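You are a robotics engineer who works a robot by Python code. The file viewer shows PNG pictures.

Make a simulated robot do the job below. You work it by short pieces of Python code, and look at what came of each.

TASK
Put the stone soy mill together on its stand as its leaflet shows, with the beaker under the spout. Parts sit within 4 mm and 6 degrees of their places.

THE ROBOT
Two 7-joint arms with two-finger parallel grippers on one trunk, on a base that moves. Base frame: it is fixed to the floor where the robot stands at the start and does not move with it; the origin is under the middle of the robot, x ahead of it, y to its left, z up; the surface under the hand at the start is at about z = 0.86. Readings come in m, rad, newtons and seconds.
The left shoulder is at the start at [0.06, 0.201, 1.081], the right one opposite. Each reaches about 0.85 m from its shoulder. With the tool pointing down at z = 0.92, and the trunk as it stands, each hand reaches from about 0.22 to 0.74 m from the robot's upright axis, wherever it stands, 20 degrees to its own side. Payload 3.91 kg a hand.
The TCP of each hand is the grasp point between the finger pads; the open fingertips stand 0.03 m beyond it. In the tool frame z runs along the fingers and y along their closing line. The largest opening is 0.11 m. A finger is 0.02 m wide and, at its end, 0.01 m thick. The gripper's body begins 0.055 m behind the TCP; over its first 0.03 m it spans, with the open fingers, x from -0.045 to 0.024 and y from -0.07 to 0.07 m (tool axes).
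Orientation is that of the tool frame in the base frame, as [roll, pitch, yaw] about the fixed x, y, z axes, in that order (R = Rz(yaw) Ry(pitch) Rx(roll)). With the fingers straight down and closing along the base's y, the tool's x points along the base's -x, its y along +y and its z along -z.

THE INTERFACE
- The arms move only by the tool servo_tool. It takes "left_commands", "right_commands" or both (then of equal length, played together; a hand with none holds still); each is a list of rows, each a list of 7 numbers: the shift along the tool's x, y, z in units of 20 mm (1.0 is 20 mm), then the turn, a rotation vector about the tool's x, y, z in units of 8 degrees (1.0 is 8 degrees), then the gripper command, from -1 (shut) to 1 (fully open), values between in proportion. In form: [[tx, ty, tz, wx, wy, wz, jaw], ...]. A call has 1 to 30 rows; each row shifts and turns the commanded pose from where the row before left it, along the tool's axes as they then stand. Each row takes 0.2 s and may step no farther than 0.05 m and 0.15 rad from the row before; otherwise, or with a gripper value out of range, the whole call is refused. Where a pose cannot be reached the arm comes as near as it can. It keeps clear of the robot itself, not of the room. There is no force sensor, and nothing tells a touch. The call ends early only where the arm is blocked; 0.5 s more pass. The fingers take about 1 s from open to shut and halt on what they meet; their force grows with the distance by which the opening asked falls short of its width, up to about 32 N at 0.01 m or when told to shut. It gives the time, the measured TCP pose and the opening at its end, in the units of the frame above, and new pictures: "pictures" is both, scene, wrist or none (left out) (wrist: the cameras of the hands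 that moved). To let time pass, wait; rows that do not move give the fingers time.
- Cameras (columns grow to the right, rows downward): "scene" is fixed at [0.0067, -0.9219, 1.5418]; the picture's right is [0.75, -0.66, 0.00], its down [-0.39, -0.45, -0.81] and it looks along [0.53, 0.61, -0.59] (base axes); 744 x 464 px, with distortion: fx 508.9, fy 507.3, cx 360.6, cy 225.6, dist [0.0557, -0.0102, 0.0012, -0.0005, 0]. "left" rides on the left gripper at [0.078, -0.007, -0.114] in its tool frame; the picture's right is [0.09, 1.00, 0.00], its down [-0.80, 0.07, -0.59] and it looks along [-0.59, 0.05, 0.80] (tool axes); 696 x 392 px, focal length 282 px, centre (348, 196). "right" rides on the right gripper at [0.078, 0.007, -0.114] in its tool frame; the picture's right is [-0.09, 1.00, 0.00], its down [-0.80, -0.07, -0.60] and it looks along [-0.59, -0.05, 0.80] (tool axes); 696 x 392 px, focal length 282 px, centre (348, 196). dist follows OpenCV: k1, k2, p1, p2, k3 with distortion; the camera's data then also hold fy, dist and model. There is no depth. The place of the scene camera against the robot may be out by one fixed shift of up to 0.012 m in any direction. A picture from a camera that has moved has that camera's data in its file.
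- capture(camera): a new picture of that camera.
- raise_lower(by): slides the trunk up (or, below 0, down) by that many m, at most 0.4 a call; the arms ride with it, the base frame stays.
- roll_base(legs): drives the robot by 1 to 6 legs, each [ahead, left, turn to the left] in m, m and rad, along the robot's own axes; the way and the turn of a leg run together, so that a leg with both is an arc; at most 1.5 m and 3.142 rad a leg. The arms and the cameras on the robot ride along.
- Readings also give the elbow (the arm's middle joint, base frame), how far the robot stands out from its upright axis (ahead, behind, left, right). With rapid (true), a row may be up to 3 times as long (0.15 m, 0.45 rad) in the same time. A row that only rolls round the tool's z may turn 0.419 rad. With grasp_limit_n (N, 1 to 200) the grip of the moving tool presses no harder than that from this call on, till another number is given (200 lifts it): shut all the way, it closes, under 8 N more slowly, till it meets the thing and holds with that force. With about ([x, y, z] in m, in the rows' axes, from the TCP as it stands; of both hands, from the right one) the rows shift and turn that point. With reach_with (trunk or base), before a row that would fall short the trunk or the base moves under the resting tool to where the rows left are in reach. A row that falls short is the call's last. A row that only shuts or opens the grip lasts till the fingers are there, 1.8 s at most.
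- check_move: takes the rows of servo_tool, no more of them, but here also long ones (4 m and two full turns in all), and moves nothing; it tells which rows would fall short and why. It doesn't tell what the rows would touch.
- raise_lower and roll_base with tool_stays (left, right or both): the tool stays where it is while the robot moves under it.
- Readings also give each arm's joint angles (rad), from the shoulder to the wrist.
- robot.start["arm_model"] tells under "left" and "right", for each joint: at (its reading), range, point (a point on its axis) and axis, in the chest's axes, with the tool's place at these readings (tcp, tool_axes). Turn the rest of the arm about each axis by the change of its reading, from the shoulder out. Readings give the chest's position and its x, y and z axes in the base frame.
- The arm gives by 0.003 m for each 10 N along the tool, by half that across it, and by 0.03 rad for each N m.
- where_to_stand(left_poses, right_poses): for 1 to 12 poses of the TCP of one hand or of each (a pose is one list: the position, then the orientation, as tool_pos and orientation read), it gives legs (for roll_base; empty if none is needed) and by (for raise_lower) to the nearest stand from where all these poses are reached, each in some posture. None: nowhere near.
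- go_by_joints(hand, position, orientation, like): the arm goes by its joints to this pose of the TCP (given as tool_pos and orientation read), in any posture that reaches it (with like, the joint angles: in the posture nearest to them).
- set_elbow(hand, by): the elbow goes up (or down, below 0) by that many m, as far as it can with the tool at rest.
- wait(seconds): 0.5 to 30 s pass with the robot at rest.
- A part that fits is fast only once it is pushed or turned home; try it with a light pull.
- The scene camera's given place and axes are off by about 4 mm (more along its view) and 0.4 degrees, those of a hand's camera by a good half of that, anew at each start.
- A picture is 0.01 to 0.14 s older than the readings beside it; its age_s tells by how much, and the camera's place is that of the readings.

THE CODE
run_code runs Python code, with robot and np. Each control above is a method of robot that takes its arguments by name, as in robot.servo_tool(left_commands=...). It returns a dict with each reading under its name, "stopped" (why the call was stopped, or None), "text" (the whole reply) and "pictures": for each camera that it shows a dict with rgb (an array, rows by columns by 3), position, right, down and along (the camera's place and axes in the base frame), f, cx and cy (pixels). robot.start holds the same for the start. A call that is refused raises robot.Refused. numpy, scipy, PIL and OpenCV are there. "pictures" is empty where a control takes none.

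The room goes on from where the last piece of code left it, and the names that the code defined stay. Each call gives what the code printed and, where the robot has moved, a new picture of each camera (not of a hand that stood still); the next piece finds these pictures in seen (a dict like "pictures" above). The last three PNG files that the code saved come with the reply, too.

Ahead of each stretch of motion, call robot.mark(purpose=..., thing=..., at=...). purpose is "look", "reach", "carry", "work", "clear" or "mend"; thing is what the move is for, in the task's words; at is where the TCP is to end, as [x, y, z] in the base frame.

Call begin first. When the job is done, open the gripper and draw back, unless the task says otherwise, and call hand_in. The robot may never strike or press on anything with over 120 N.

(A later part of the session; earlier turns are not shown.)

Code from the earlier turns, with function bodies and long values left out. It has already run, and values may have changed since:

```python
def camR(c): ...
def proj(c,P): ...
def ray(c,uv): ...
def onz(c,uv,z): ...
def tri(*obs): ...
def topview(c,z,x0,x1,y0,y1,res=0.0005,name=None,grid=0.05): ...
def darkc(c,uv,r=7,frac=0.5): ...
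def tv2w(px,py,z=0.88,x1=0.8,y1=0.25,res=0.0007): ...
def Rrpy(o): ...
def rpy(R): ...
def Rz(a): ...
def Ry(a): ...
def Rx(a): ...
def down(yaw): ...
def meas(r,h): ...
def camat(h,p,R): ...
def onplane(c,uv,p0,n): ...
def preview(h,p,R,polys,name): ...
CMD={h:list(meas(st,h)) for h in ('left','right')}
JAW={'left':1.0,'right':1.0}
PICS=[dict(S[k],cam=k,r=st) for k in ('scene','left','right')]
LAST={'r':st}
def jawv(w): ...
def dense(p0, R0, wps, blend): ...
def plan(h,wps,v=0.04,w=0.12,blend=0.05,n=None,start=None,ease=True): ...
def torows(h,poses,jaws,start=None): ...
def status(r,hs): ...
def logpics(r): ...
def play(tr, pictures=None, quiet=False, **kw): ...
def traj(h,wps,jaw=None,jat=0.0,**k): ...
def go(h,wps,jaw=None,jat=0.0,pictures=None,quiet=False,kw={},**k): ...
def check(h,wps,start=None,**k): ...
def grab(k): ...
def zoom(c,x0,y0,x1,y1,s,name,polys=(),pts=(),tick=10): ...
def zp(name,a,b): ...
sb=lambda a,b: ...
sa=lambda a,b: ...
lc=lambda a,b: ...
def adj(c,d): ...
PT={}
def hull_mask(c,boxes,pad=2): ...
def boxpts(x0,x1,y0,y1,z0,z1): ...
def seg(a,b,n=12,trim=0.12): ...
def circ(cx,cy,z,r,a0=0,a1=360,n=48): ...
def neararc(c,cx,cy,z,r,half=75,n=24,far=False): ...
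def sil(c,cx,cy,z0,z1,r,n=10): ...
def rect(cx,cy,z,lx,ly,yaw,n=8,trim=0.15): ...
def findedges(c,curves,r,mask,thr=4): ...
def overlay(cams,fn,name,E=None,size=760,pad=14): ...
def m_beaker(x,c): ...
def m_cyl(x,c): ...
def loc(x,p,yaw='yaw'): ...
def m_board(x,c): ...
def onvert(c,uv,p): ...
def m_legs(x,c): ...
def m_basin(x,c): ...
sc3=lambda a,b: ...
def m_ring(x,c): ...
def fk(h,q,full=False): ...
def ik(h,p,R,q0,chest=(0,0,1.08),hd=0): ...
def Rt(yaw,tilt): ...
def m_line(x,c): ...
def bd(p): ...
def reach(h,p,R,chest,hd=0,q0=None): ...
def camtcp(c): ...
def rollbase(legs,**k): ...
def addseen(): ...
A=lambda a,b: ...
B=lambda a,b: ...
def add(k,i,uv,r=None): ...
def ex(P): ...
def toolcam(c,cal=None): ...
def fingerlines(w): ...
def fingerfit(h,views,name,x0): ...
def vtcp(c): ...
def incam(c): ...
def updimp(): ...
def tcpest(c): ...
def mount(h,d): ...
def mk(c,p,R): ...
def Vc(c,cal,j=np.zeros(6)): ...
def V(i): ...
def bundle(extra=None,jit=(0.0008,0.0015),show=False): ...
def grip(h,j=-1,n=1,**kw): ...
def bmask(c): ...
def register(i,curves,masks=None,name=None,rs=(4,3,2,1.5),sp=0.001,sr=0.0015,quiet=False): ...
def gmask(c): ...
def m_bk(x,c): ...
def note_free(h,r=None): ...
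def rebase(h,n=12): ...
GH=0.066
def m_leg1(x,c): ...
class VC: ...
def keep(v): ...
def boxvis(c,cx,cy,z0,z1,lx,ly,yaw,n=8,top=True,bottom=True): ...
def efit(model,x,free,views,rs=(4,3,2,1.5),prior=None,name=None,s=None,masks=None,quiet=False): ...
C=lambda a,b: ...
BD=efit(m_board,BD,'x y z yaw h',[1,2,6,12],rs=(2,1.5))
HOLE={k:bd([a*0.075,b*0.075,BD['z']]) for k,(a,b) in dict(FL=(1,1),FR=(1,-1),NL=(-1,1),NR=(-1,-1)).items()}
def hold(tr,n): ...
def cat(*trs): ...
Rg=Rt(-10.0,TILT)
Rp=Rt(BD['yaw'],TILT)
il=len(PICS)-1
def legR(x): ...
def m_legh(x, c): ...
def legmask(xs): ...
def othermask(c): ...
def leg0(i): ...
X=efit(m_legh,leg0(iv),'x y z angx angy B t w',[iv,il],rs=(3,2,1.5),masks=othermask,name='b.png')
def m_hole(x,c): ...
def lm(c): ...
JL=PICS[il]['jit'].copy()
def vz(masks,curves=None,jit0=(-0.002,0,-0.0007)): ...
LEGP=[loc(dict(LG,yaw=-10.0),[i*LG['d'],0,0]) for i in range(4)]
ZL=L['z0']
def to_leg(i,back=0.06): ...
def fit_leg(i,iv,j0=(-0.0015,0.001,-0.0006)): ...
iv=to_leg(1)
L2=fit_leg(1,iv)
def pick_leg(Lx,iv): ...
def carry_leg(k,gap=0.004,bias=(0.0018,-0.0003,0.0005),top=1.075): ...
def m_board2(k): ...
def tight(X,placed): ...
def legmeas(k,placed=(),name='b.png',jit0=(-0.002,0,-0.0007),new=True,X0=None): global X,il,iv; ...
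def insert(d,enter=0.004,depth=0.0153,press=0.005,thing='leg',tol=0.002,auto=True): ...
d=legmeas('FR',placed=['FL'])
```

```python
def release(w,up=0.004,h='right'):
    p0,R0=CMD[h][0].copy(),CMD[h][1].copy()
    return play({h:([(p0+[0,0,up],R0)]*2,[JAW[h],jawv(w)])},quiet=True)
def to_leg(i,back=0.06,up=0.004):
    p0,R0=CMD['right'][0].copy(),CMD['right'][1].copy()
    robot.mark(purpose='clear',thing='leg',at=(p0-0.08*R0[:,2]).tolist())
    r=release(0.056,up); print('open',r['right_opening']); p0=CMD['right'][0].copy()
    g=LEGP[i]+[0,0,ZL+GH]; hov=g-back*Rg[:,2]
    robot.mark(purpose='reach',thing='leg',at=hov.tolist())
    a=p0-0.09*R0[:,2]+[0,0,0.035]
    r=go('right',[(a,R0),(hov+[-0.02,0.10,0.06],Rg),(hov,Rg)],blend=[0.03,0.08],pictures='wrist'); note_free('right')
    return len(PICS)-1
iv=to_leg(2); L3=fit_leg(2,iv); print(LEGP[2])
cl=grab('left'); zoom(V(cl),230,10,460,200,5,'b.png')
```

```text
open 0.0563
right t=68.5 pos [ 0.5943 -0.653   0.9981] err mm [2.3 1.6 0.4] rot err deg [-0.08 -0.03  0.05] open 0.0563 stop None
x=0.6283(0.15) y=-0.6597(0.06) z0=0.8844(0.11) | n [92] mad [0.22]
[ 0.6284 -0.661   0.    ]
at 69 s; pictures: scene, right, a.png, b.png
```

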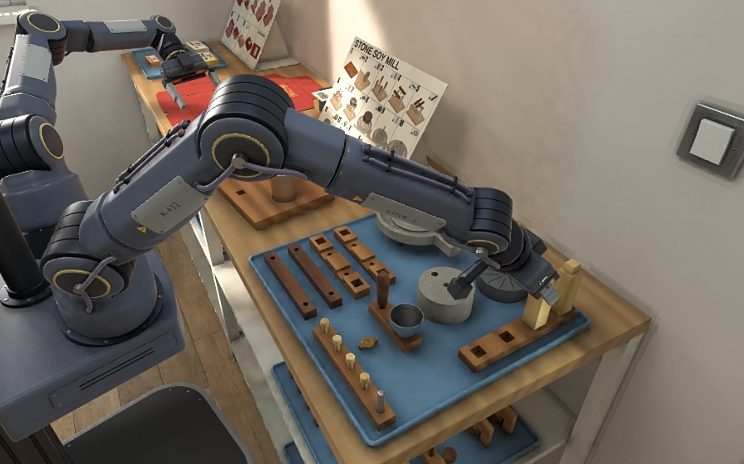

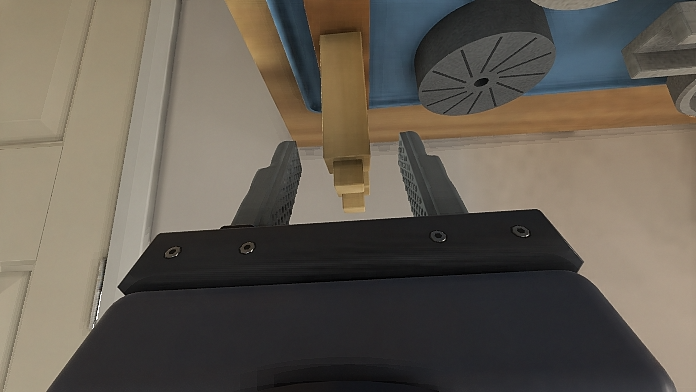

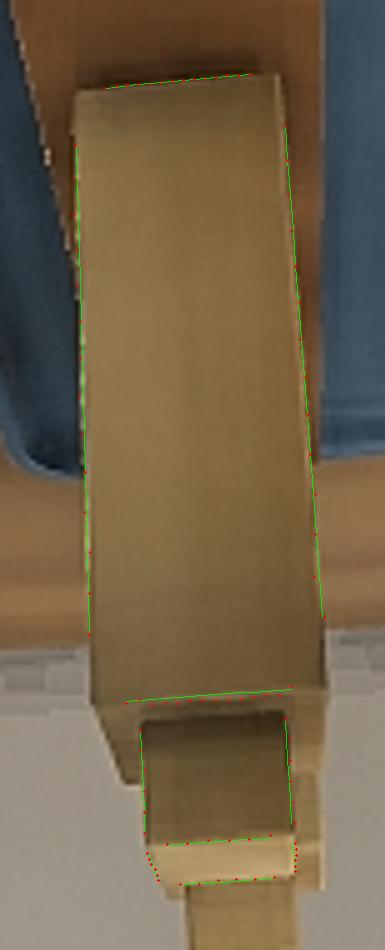

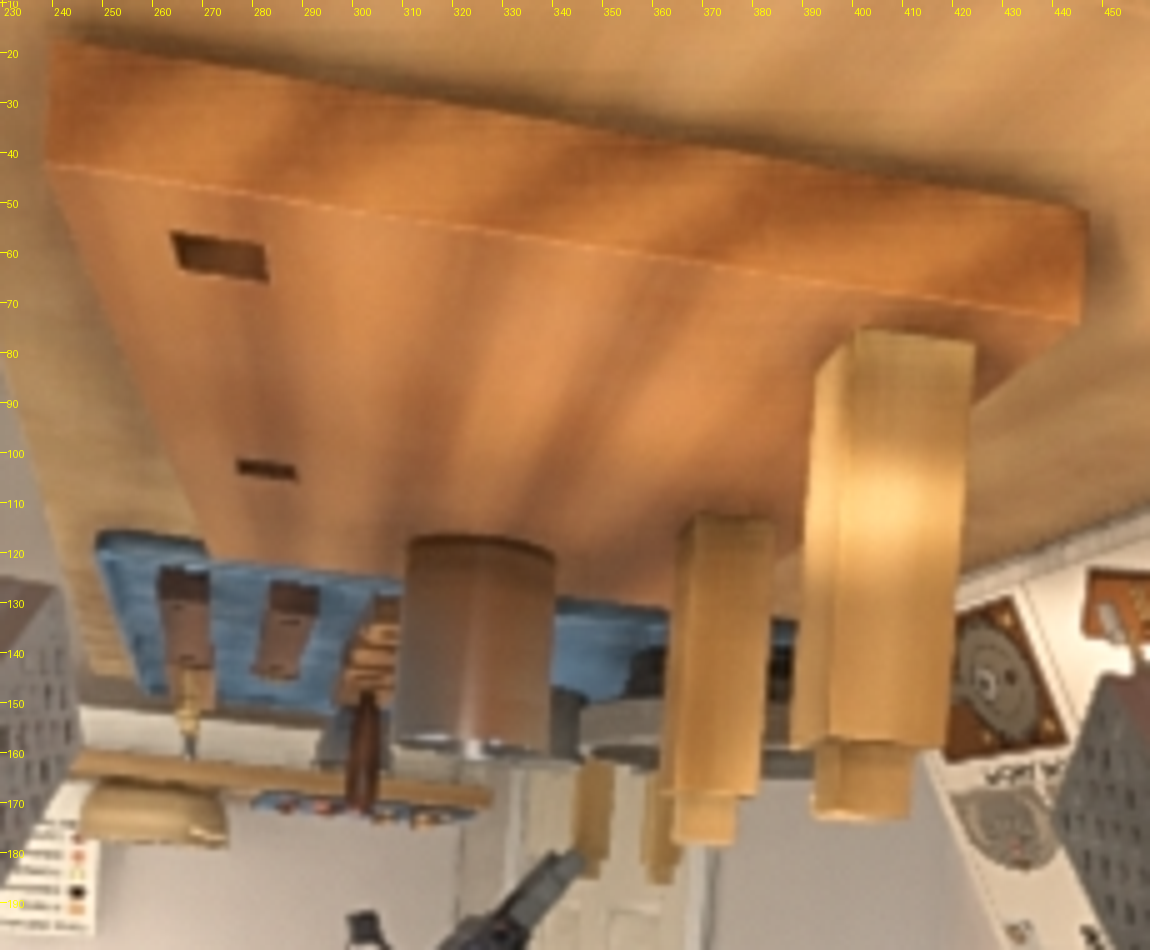

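```python
pick_leg(L3,iv); carry_leg('NL',gap=0.005,bias=(0.0018,-0.0003,0.001),top=1.08); d=legmeas('NL',placed=['FL','FR'])
```

```text
off [ 0.0004 -0.0026  0.001 ]
right t=70.8 pos [ 0.6286 -0.6619  0.9519] err mm [-0.1  0.4  1. ] rot err deg [-0.06  0.08 -0.  ] open 0.0275 stop None
right t=78.7 pos [0.4716 0.1802 0.9733] err mm [ 0.9 -0.5  0.7] rot err deg [-0.08 -0.1   0.04] open 0.0275 stop None
reg 46 right [-2.3  0.3 -1.2] [ 0.14 -0.01 -0.07] sd [0.16 0.11 0.15] n 103 mad 0.13
reg 47 left [ 0.1  2.8 -1.2] [-0.08  0.02 -0.03] sd [0.4  0.76 0.44] n 89 mad 0.12
x=0.4699(0.08) y=0.1801(0.06) z=0.8905(0.07) angx=0.0491(0.10) angy=0.1855(0.15) | n [60, 91] mad [0.19, 0.25]
tcp [0.4703 0.1798 0.9719] tcp-cmd [-0.4 -0.9 -0.7] inhand [ -0.5   0.3 -81.5] TO HOLE [-0.94  0.91 -4.42]
at 79 s; pictures: scene, right, b.png, a.png
```

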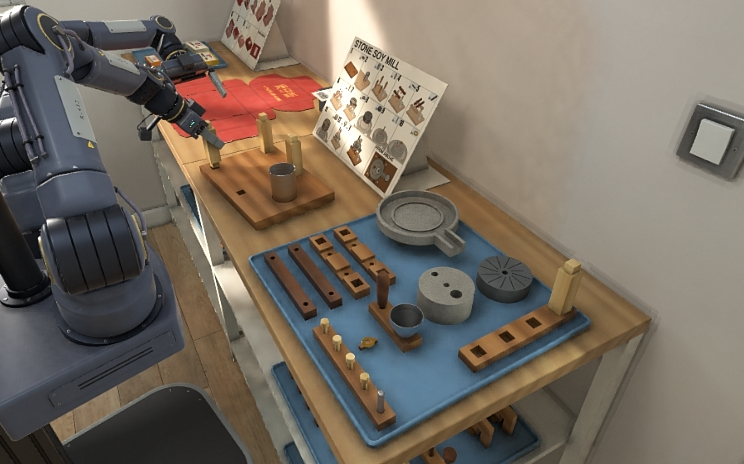

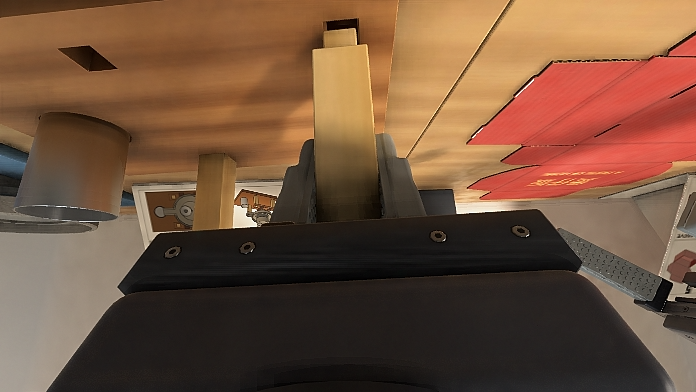

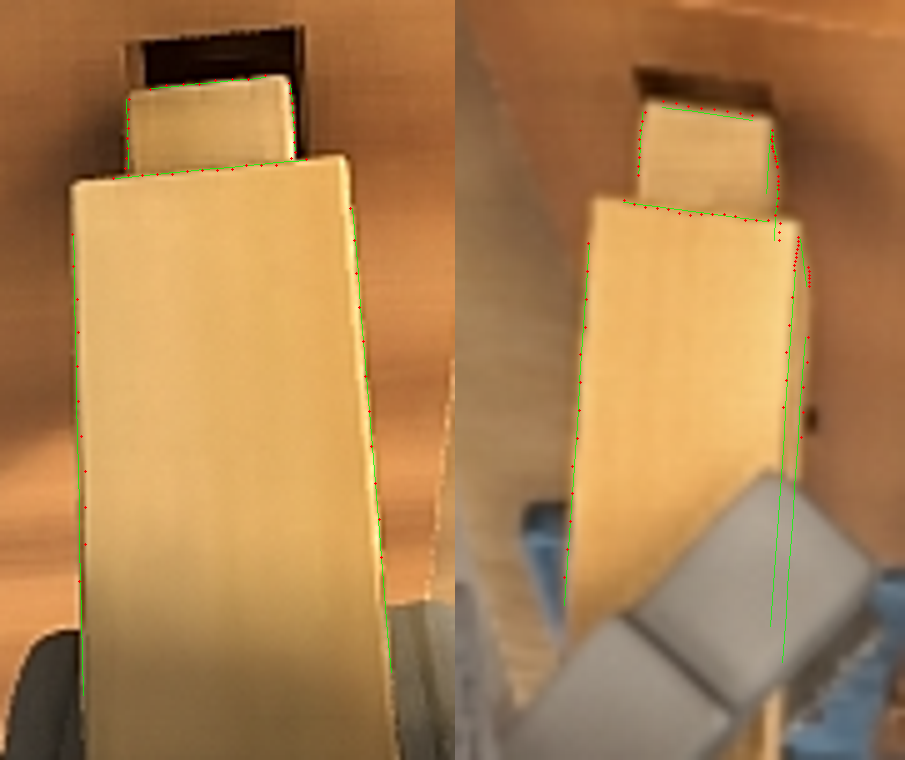

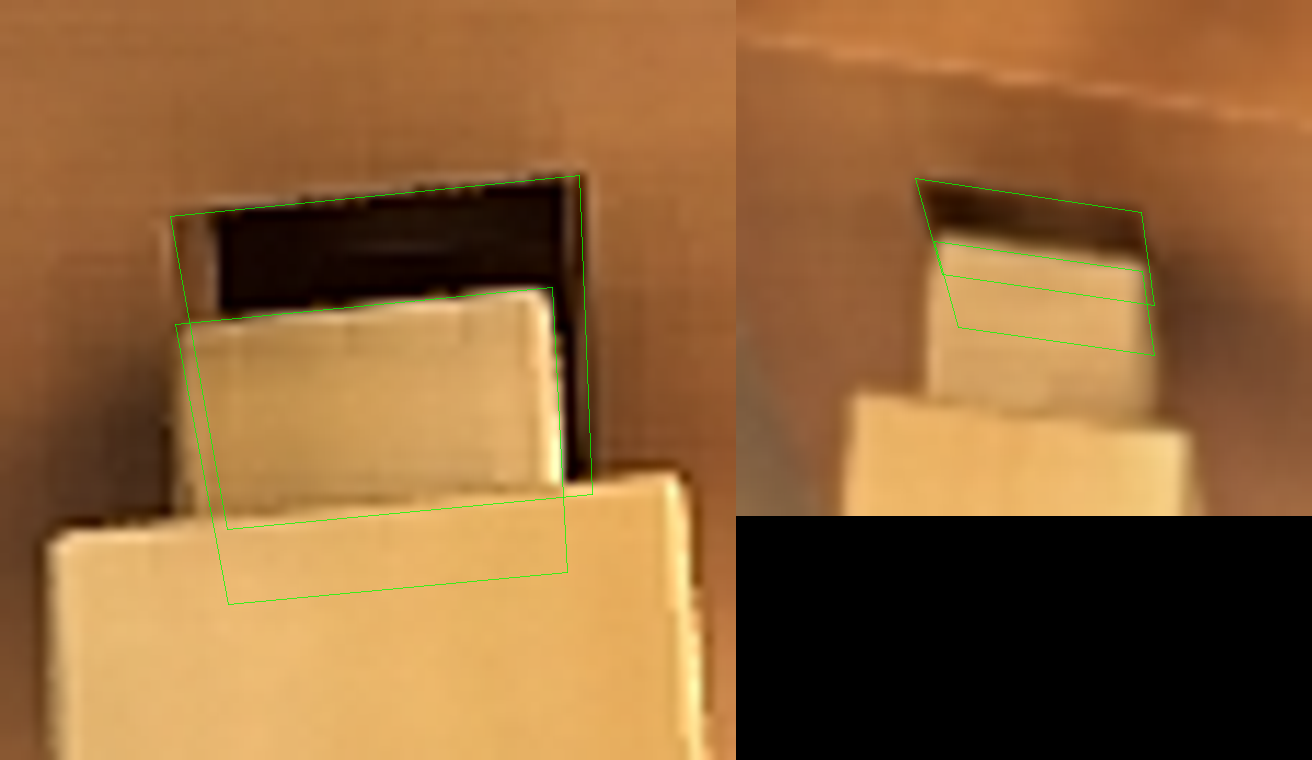

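```python
ok=insert(d+[0,0.0001,0]); d=legmeas('NL',placed=['FL','FR'])
```

```text
right t=80.0 pos [0.4715 0.1825 0.9659] err mm [1.7 0.7 1.7] rot err deg [-0.27 -0.2   0.01] open 0.0275 stop None
lag 1.0
right t=81.1 pos [0.4705 0.1816 0.9529] err mm [ 0.7 -0.2  5. ] rot err deg [-0.17 -0.15 -0.09] open 0.0275 stop None
went down 20.4 expected 19.7
reg 49 right [-2.3  0.7 -0.1] [ 0.09 -0.01 -0.06] sd [0.17 0.12 0.16] n 51 mad 0.08
reg 50 left [-0.2  3.4 -1. ] [-0.06 -0.05 -0.02] sd [0.58 0.77 0.47] n 28 mad 0.18
x=0.4688(0.14) y=0.1819(0.13) z=0.8712(0.09) angx=-0.4170(0.19) angy=-0.5328(0.22) | n [37, 67] mad [0.15, 0.43]
tcp [0.4685 0.182  0.953 ] tcp-cmd [-1.2  0.2  5.1] inhand [  0.3  -0.1 -81.8] TO HOLE [ 0.07 -0.82 14.81]
at 81 s; pictures: scene, right, b.png, a.png
```

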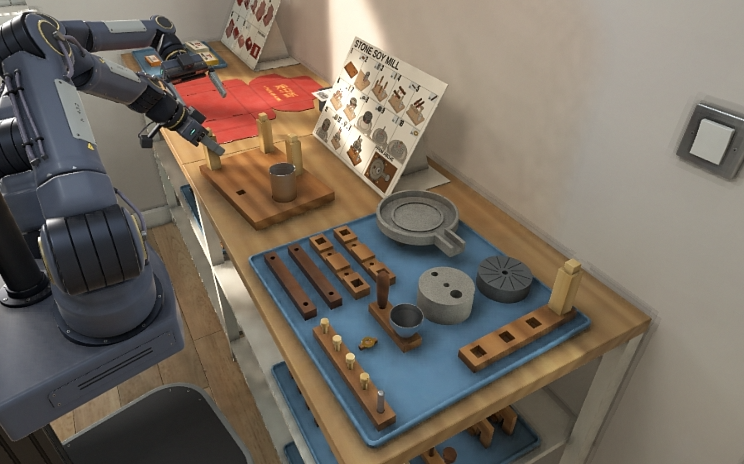

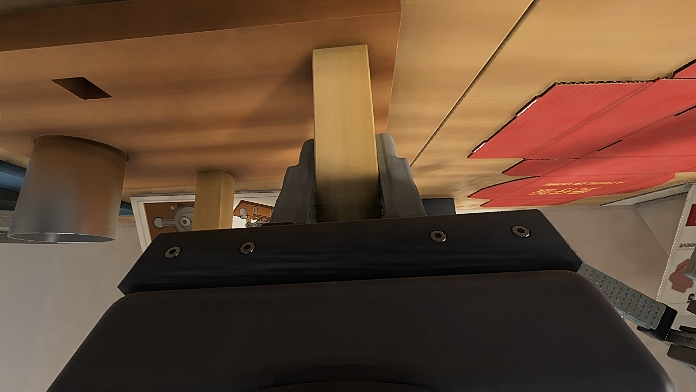

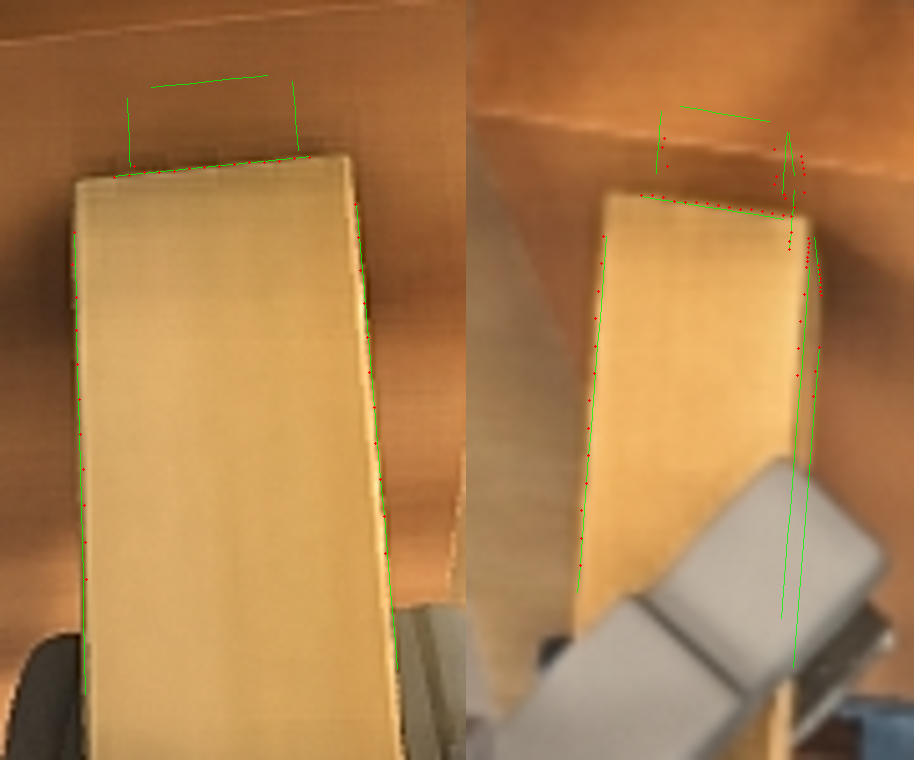

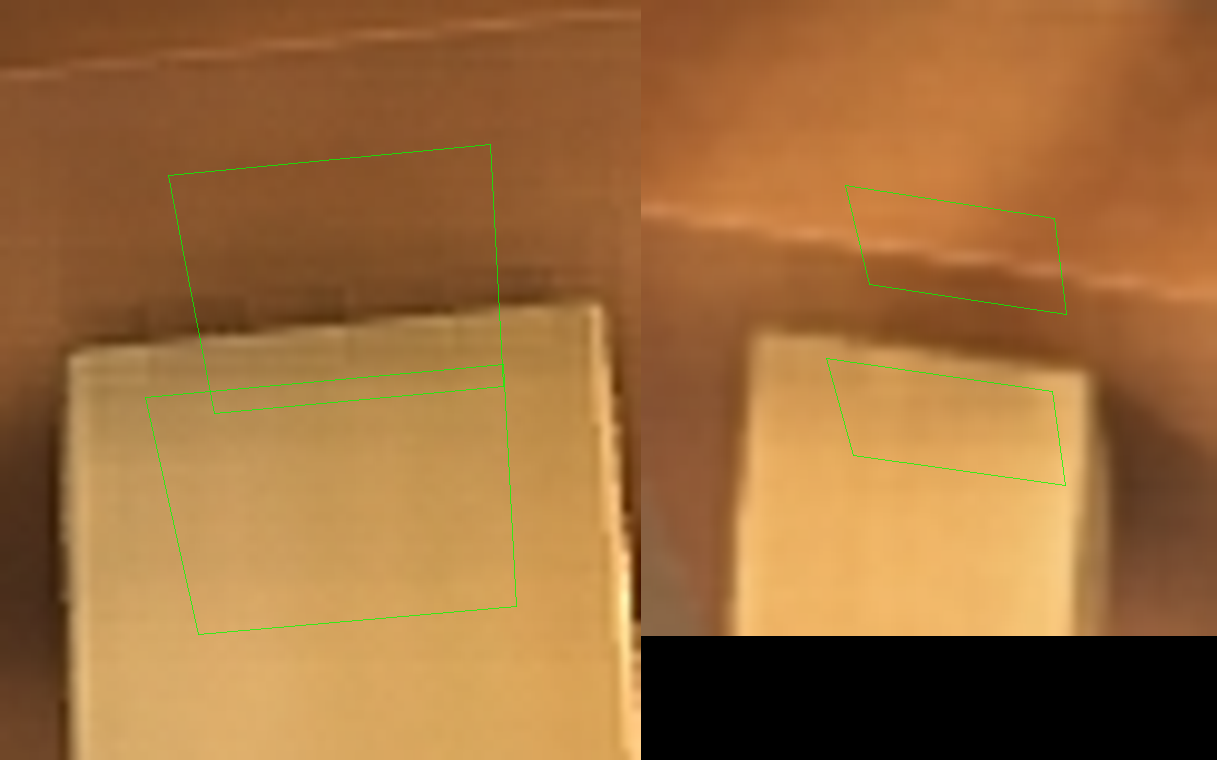

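```python
iv=to_leg(3); L4=fit_leg(3,iv); print(LEGP[3])
g=np.array([L4['x'],L4['y'],L4['z0']+GH]); check('right',[(g,Rg),(g+[0,0,0.04],Rg),(g+[-0.05,0.06,0.12],Rg),(HOLE['NR']+[0,0,0.19],Rp),(HOLE['NR']+[0,0,0.065],Rp)],blend=0.001)
```

```text
open 0.0565
right t=88.4 pos [ 0.653  -0.6647  0.9969] err mm [ 0.   0.7 -0.8] rot err deg [ 0.29 -0.1   0.06] open 0.0565 stop None
x=0.6900(0.16) y=-0.6711(0.06) z0=0.8842(0.13) | n [92] mad [0.23]
[ 0.6894 -0.6718  0.    ]
27 every row is in reach
at 88 s; pictures: scene, right, a.png
```

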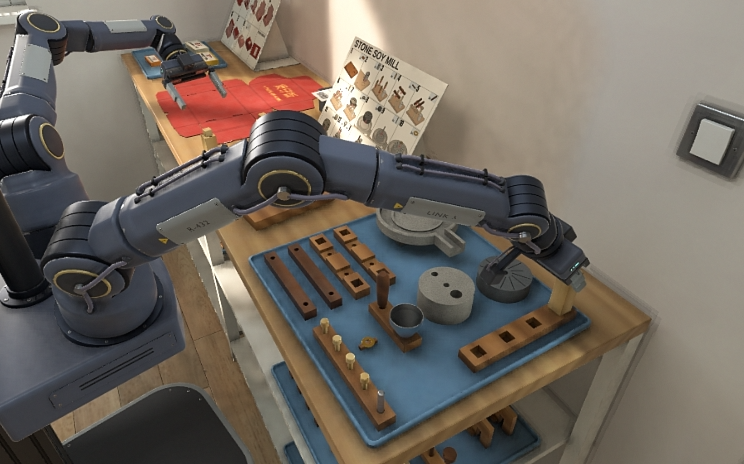

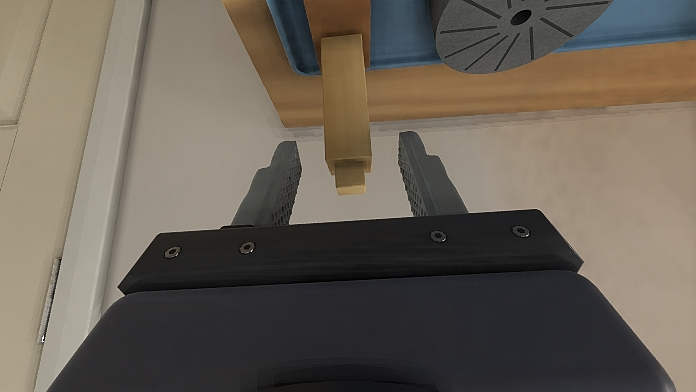

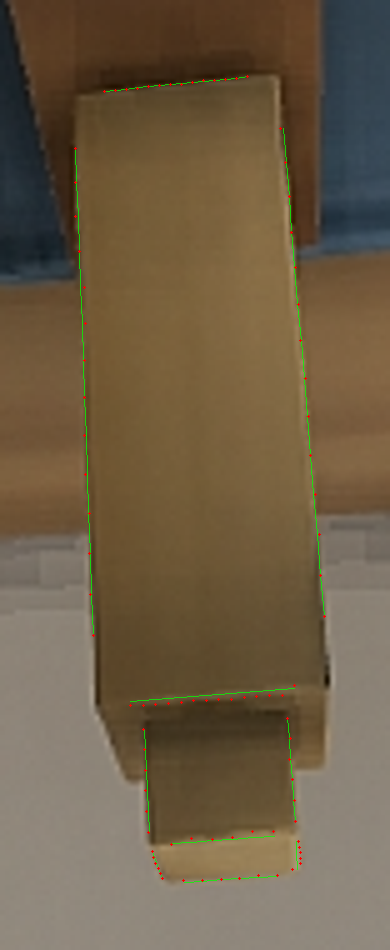

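```python
def carry_leg(k,gap=0.004,bias=(0.0018,-0.0003,0.0005),top=1.075,sh=(0,0)):
    p0,R0=CMD['right'][0].copy(),CMD['right'][1].copy(); hov=HOLE[k]+[0,0,0.0806+gap]+bias
    robot.mark(purpose='carry',thing='leg',at=hov.tolist())
    up=p0+[0,0,0.03]
    t1=traj('right',[(up,R0)],v=0.016,ease=False)
    t2=traj('right',[(np.r_[p0[:2]+sh,top],R0),(np.r_[hov[:2],top],Rp),(hov+[0,0,0.006],Rp)],start=(up,R0),blend=0.06)
    t3=([(hov+[0,0,0.002],Rp),(hov,Rp)],[-1,-1])
    r=play({'right':cat(t1,t2,t3)},pictures='wrist'); note_free('right')
pick_leg(L4,iv); carry_leg('NR',gap=0.005,bias=(0.001,0,0.001),top=1.075,sh=(-0.04,0.04)); d=legmeas('NR',placed=['FL','FR','NL'])
```

```text
off [ 0.0012 -0.0012  0.0018]
right t=91.0 pos [ 0.6902 -0.6717  0.9539] err mm [-1.   0.6  2.3] rot err deg [0.23 0.09 0.04] open 0.0275 stop None
right t=97.6 pos [0.4592 0.0328 0.9731] err mm [0.6 1.3 0.5] rot err deg [ 0.07  0.01 -0.08] open 0.0275 stop None
reg 52 right [-2.9 -0.3 -1.8] [ 0.09 -0.07  0.02] sd [0.09 0.12 0.12] n 67 mad 0.11
reg 53 left [ 0.7  2.8 -0.6] [-0.05 -0.03 -0.01] sd [0.54 0.67 0.42] n 28 mad 0.1
x=0.4562(0.14) y=0.0325(0.07) z=0.8885(0.12) angx=0.0690(0.11) angy=0.5360(0.21) | n [60, 70] mad [0.17, 0.43]
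tcp [0.4562 0.0321 0.9716] tcp-cmd [-2.5  0.6 -1.1] inhand [  0.    0.4 -83.1] TO HOLE [ 1.42 -1.04 -2.48]
at 98 s; pictures: scene, right, b.png, a.png
```

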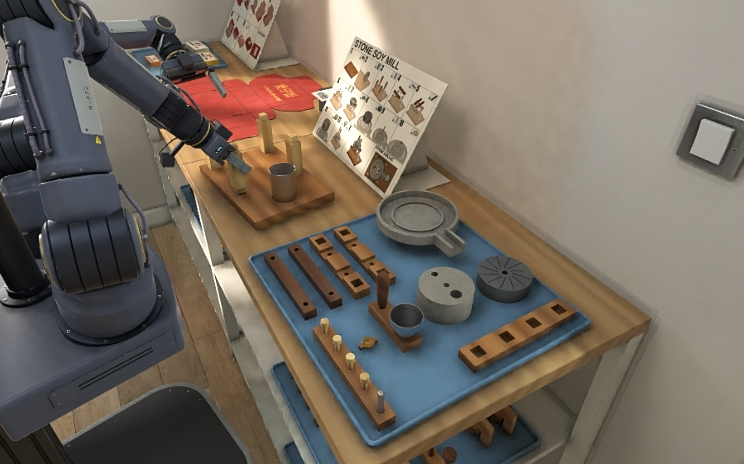

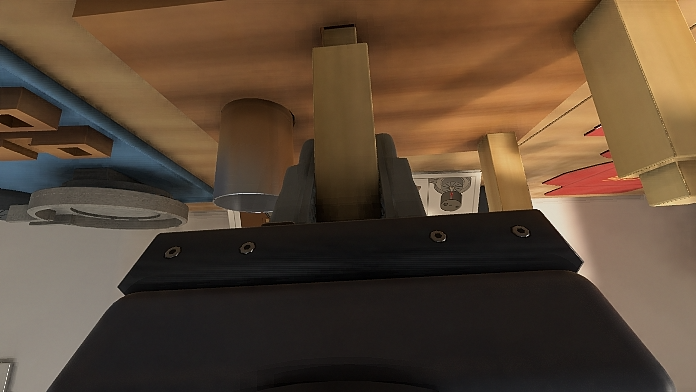

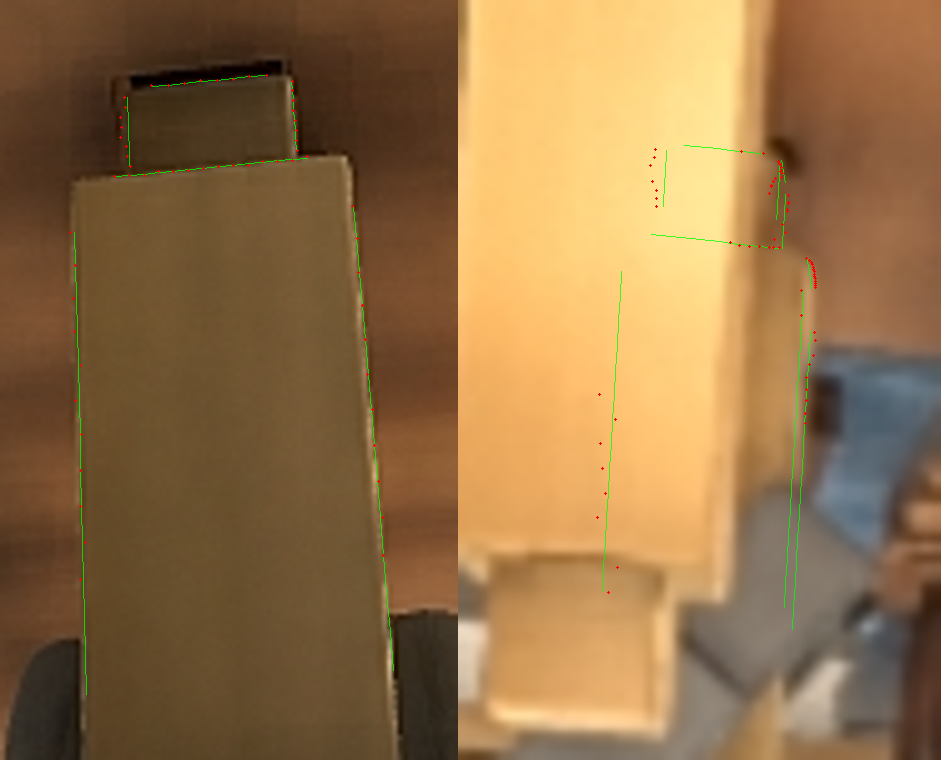

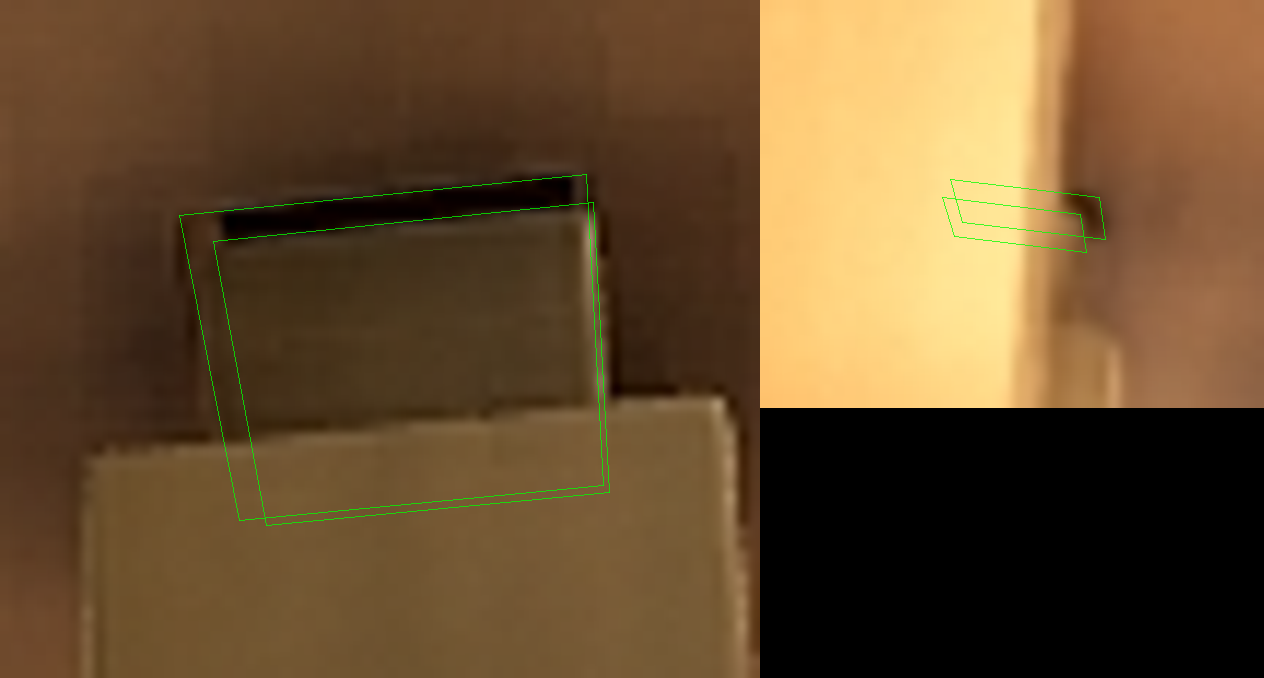

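```python
pm=[dict(x=HOLE[q][0],y=HOLE[q][1],z=BD['z']-0.016,yaw=BD['yaw'],angx=0,angy=0) for q in ['NL']]
def mm(c): 
    if c['cam']!='left': return othermask(c)
    return othermask(c)|hull_mask(c,[HOLE['NL']+boxpts(-.014,.014,-.014,.014,0,0.089)@Rz(BD['yaw']).T],1)
X2=efit(m_legh,dict(X,angy=0,x=X['x']+0.0005,z=X['z']-0.0003),'x y z angx angy',[iv,il],rs=(2,1.5),masks=mm,name='b.png',prior={'angx':0.3,'angy':0.25})
print((HOLE['NR']-[X2['x'],X2['y'],X2['z']])*1e3)
X3=efit(m_legh,dict(X,angy=0.1),'x y z angx',[iv],rs=(2,1.5))
print((HOLE['NR']-[X3['x'],X3['y'],X3['z']])*1e3)
```

```text
x=0.4564(0.17) y=0.0325(0.07) z=0.8884(0.17) angx=0.0907(0.11) angy=0.3690(0.18) | n [60, 47] mad [0.18, 0.35]
[ 1.2582 -1.0505 -2.3783]
x=0.4549(0.37) y=0.0326(0.07) z=0.8899(0.37) angx=0.0536(0.11) | n [60] mad [0.12]
[ 2.7078 -1.1188 -3.9094]
at 98 s; pictures: b.png
```

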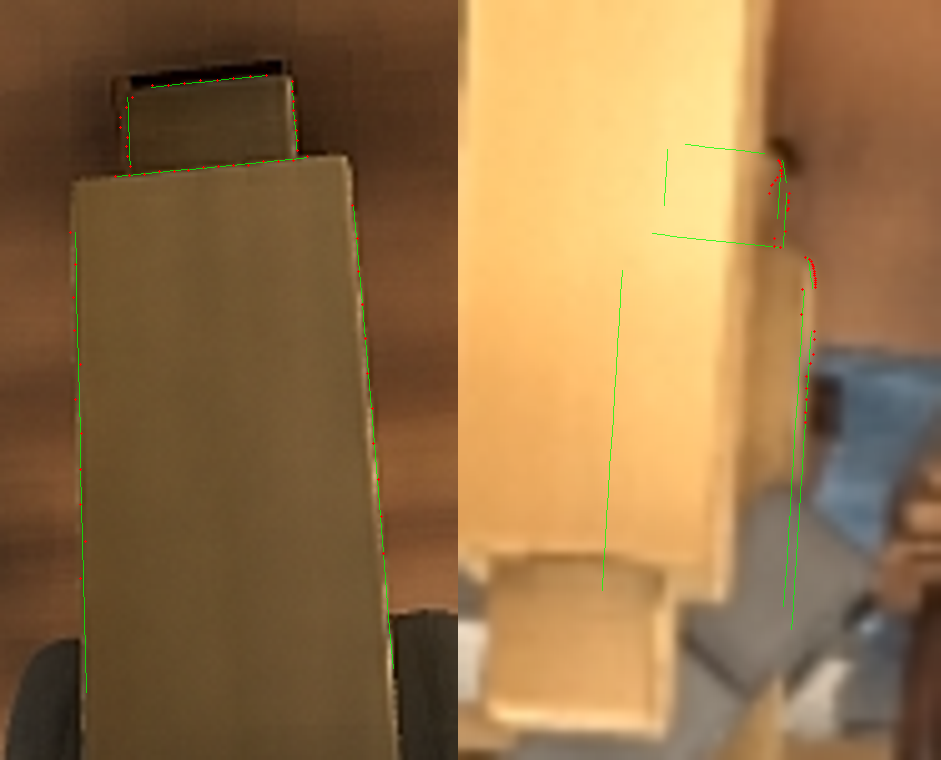

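```python
ok=insert(np.array([0.0013,-0.0010,-0.0024])); d=legmeas('NR',placed=['FL','FR','NL'])
```

```text
right t=98.8 pos [0.4594 0.0317 0.9668] err mm [-0.5  1.2  0.6] rot err deg [ 0.16  0.   -0.12] open 0.0275 stop None
lag 0.1
right t=100.0 pos [0.4612 0.0312 0.9549] err mm [1.3 0.7 5. ] rot err deg [ 0.07  0.01 -0.08] open 0.0275 stop None
went down 18.2 expected 17.7
reg 55 right [-2.9 -0.1 -0.9] [ 0.09 -0.04 -0.07] sd [0.1  0.45 0.14] n 38 mad 0.06
reg 56 left [ 0.9  2.7 -0.6] [-0.05 -0.06 -0.02] sd [0.57 0.79 0.48] n 26 mad 0.17
x=0.4568(0.19) y=0.0312(0.13) z=0.8720(0.18) angx=-0.1802(0.18) angy=0.1870(0.32) | n [41, 64] mad [0.22, 0.64]
tcp [0.4577 0.0309 0.9539] tcp-cmd [-2.3  0.5  3.9] inhand [ -0.9   0.2 -81.9] TO HOLE [ 0.81  0.3  14.06]
at 100 s; pictures: scene, right, b.png, a.png
```

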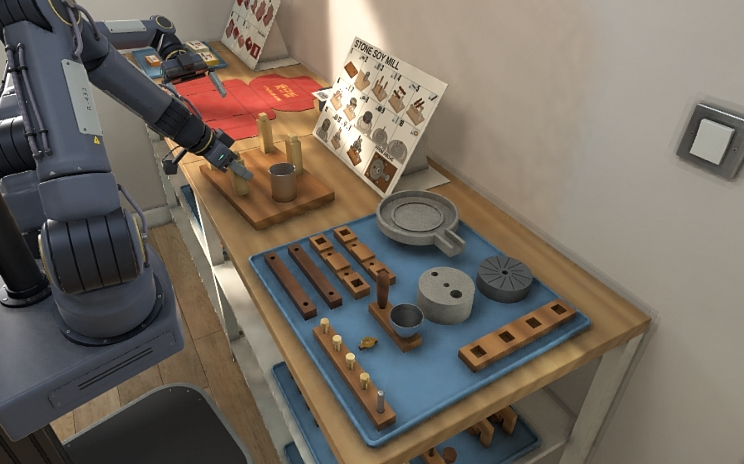

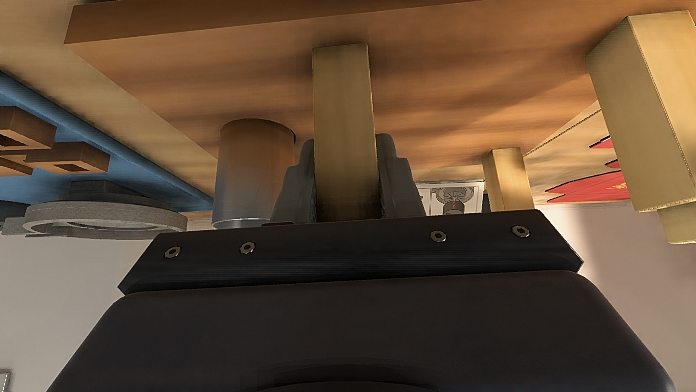

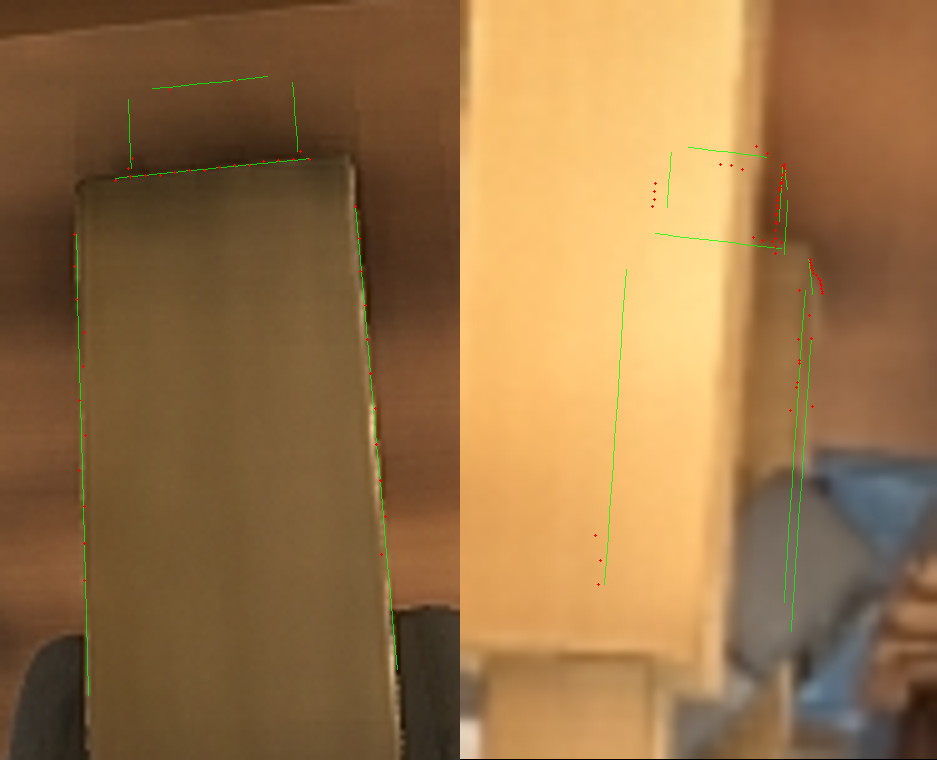

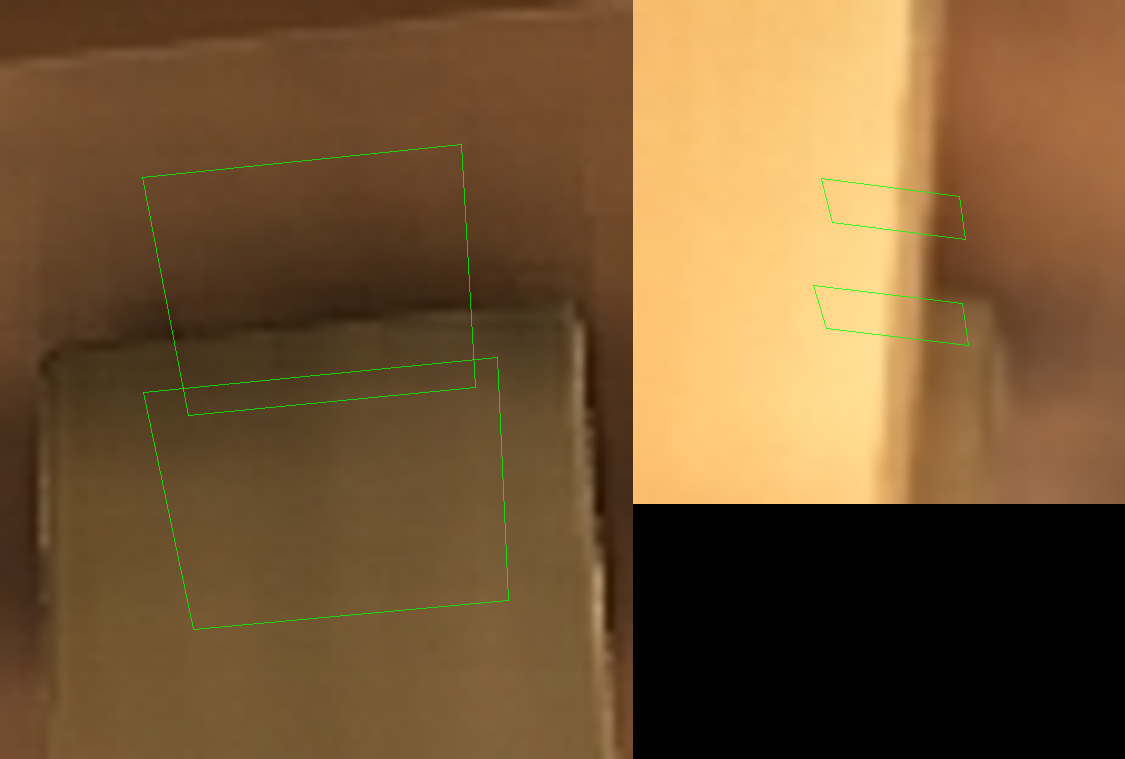

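```python
zoom(V(iv),0,150,220,260,6.5,'c.png')
def beamcur(x,side=None):
    L,W,nw=x['L'],x['W'],x['nw']; o=[]
    for s in (1,-1):
        o+=rect(0,s*0.075,0,x['h'],x['h'],0,6,0.2)
        o.append(seg([-W/2,s*L/2,0],[W/2,s*L/2,0],8))
        for e in (1,-1): o.append(seg([-W/2,s*0.035+e*nw/2,0],[W/2,s*0.035+e*nw/2,0],6))
        o.append(circ(0,s*0.035,-x['nd'],x['pr'],n=14))
        for a,b in ((-L/2,-0.035-nw/2),(-0.035+nw/2,0.035-nw/2),(0.035+nw/2,L/2)): o.append(seg([s*W/2,a,0],[s*W/2,b,0],8))
    return o
def m_beam(x,c): return [loc(x,p)+[0,0,x['z']] for p in beamcur(x)]
BM=[]
for j,n in enumerate(('bm1','bm2')):
    cc=(PT[n+'pL']+PT[n+'pR'])/2
    BM.append(efit(m_beam,dict(x=cc[0],y=cc[1],z=0.8842,yaw=-10,L=0.19,W=0.034,nw=0.026,nd=0.008,h=0.019,pr=0.004),'x y z yaw L W nw nd h pr',[2,6,11,1],rs=(3,2,1.5),name='a.png'))
def barcur(x):
    return rect(0,0,0,x['W'],x['L'],0,14,0.08)+[circ(0,s*0.075,0,x['pr'],n=20) for s in (1,-1)]
def m_bar(x,c): return [loc(x,p)+[0,0,x['z']] for p in barcur(x)]
BR=[]
for n in ('bar1','bar2'):
    cc=(PT[n+'L']+PT[n+'R'])/2
    BR.append(efit(m_bar,dict(x=cc[0],y=cc[1],z=0.8842,yaw=-10,L=0.186,W=0.024,pr=0.004),'x y z yaw L W pr',[2,6,11,1],rs=(3,2,1.5),name='b.png'))
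```

```text
x=0.4746(0.05) y=-0.3142(0.04) z=0.8844(0.05) yaw=-9.8863(0.04) L=0.1938(0.16) W=0.0319(0.10) nw=0.0251(0.12) nd=0.0080(0.11) h=0.0189(0.09) pr=0.0045(0.06) | n [116, 83, 102, 156] mad [0.13, 0.09, 0.12, 0.11]
x=0.5317(0.06) y=-0.3242(0.05) z=0.8843(0.06) yaw=-9.8514(0.05) L=0.1939(0.24) W=0.0318(0.11) nw=0.0252(0.14) nd=0.0079(0.10) h=0.0189(0.12) pr=0.0044(0.06) | n [121, 91, 120, 103] mad [0.11, 0.11, 0.16, 0.1]
x=0.3695(0.04) y=-0.2956(0.04) z=0.8843(0.06) yaw=-9.8657(0.03) L=0.1892(0.10) W=0.0238(0.09) pr=0.0045(0.04) | n [96, 96, 23, 87] mad [0.1, 0.13, 0.12, 0.12]
x=0.4206(0.04) y=-0.3047(0.05) z=0.8842(0.06) yaw=-9.9256(0.04) L=0.1892(0.11) W=0.0237(0.10) pr=0.0045(0.05) | n [58, 96, 45, 96] mad [0.16, 0.14, 0.1, 0.1]
at 100 s; pictures: c.png, a.png, b.png
```

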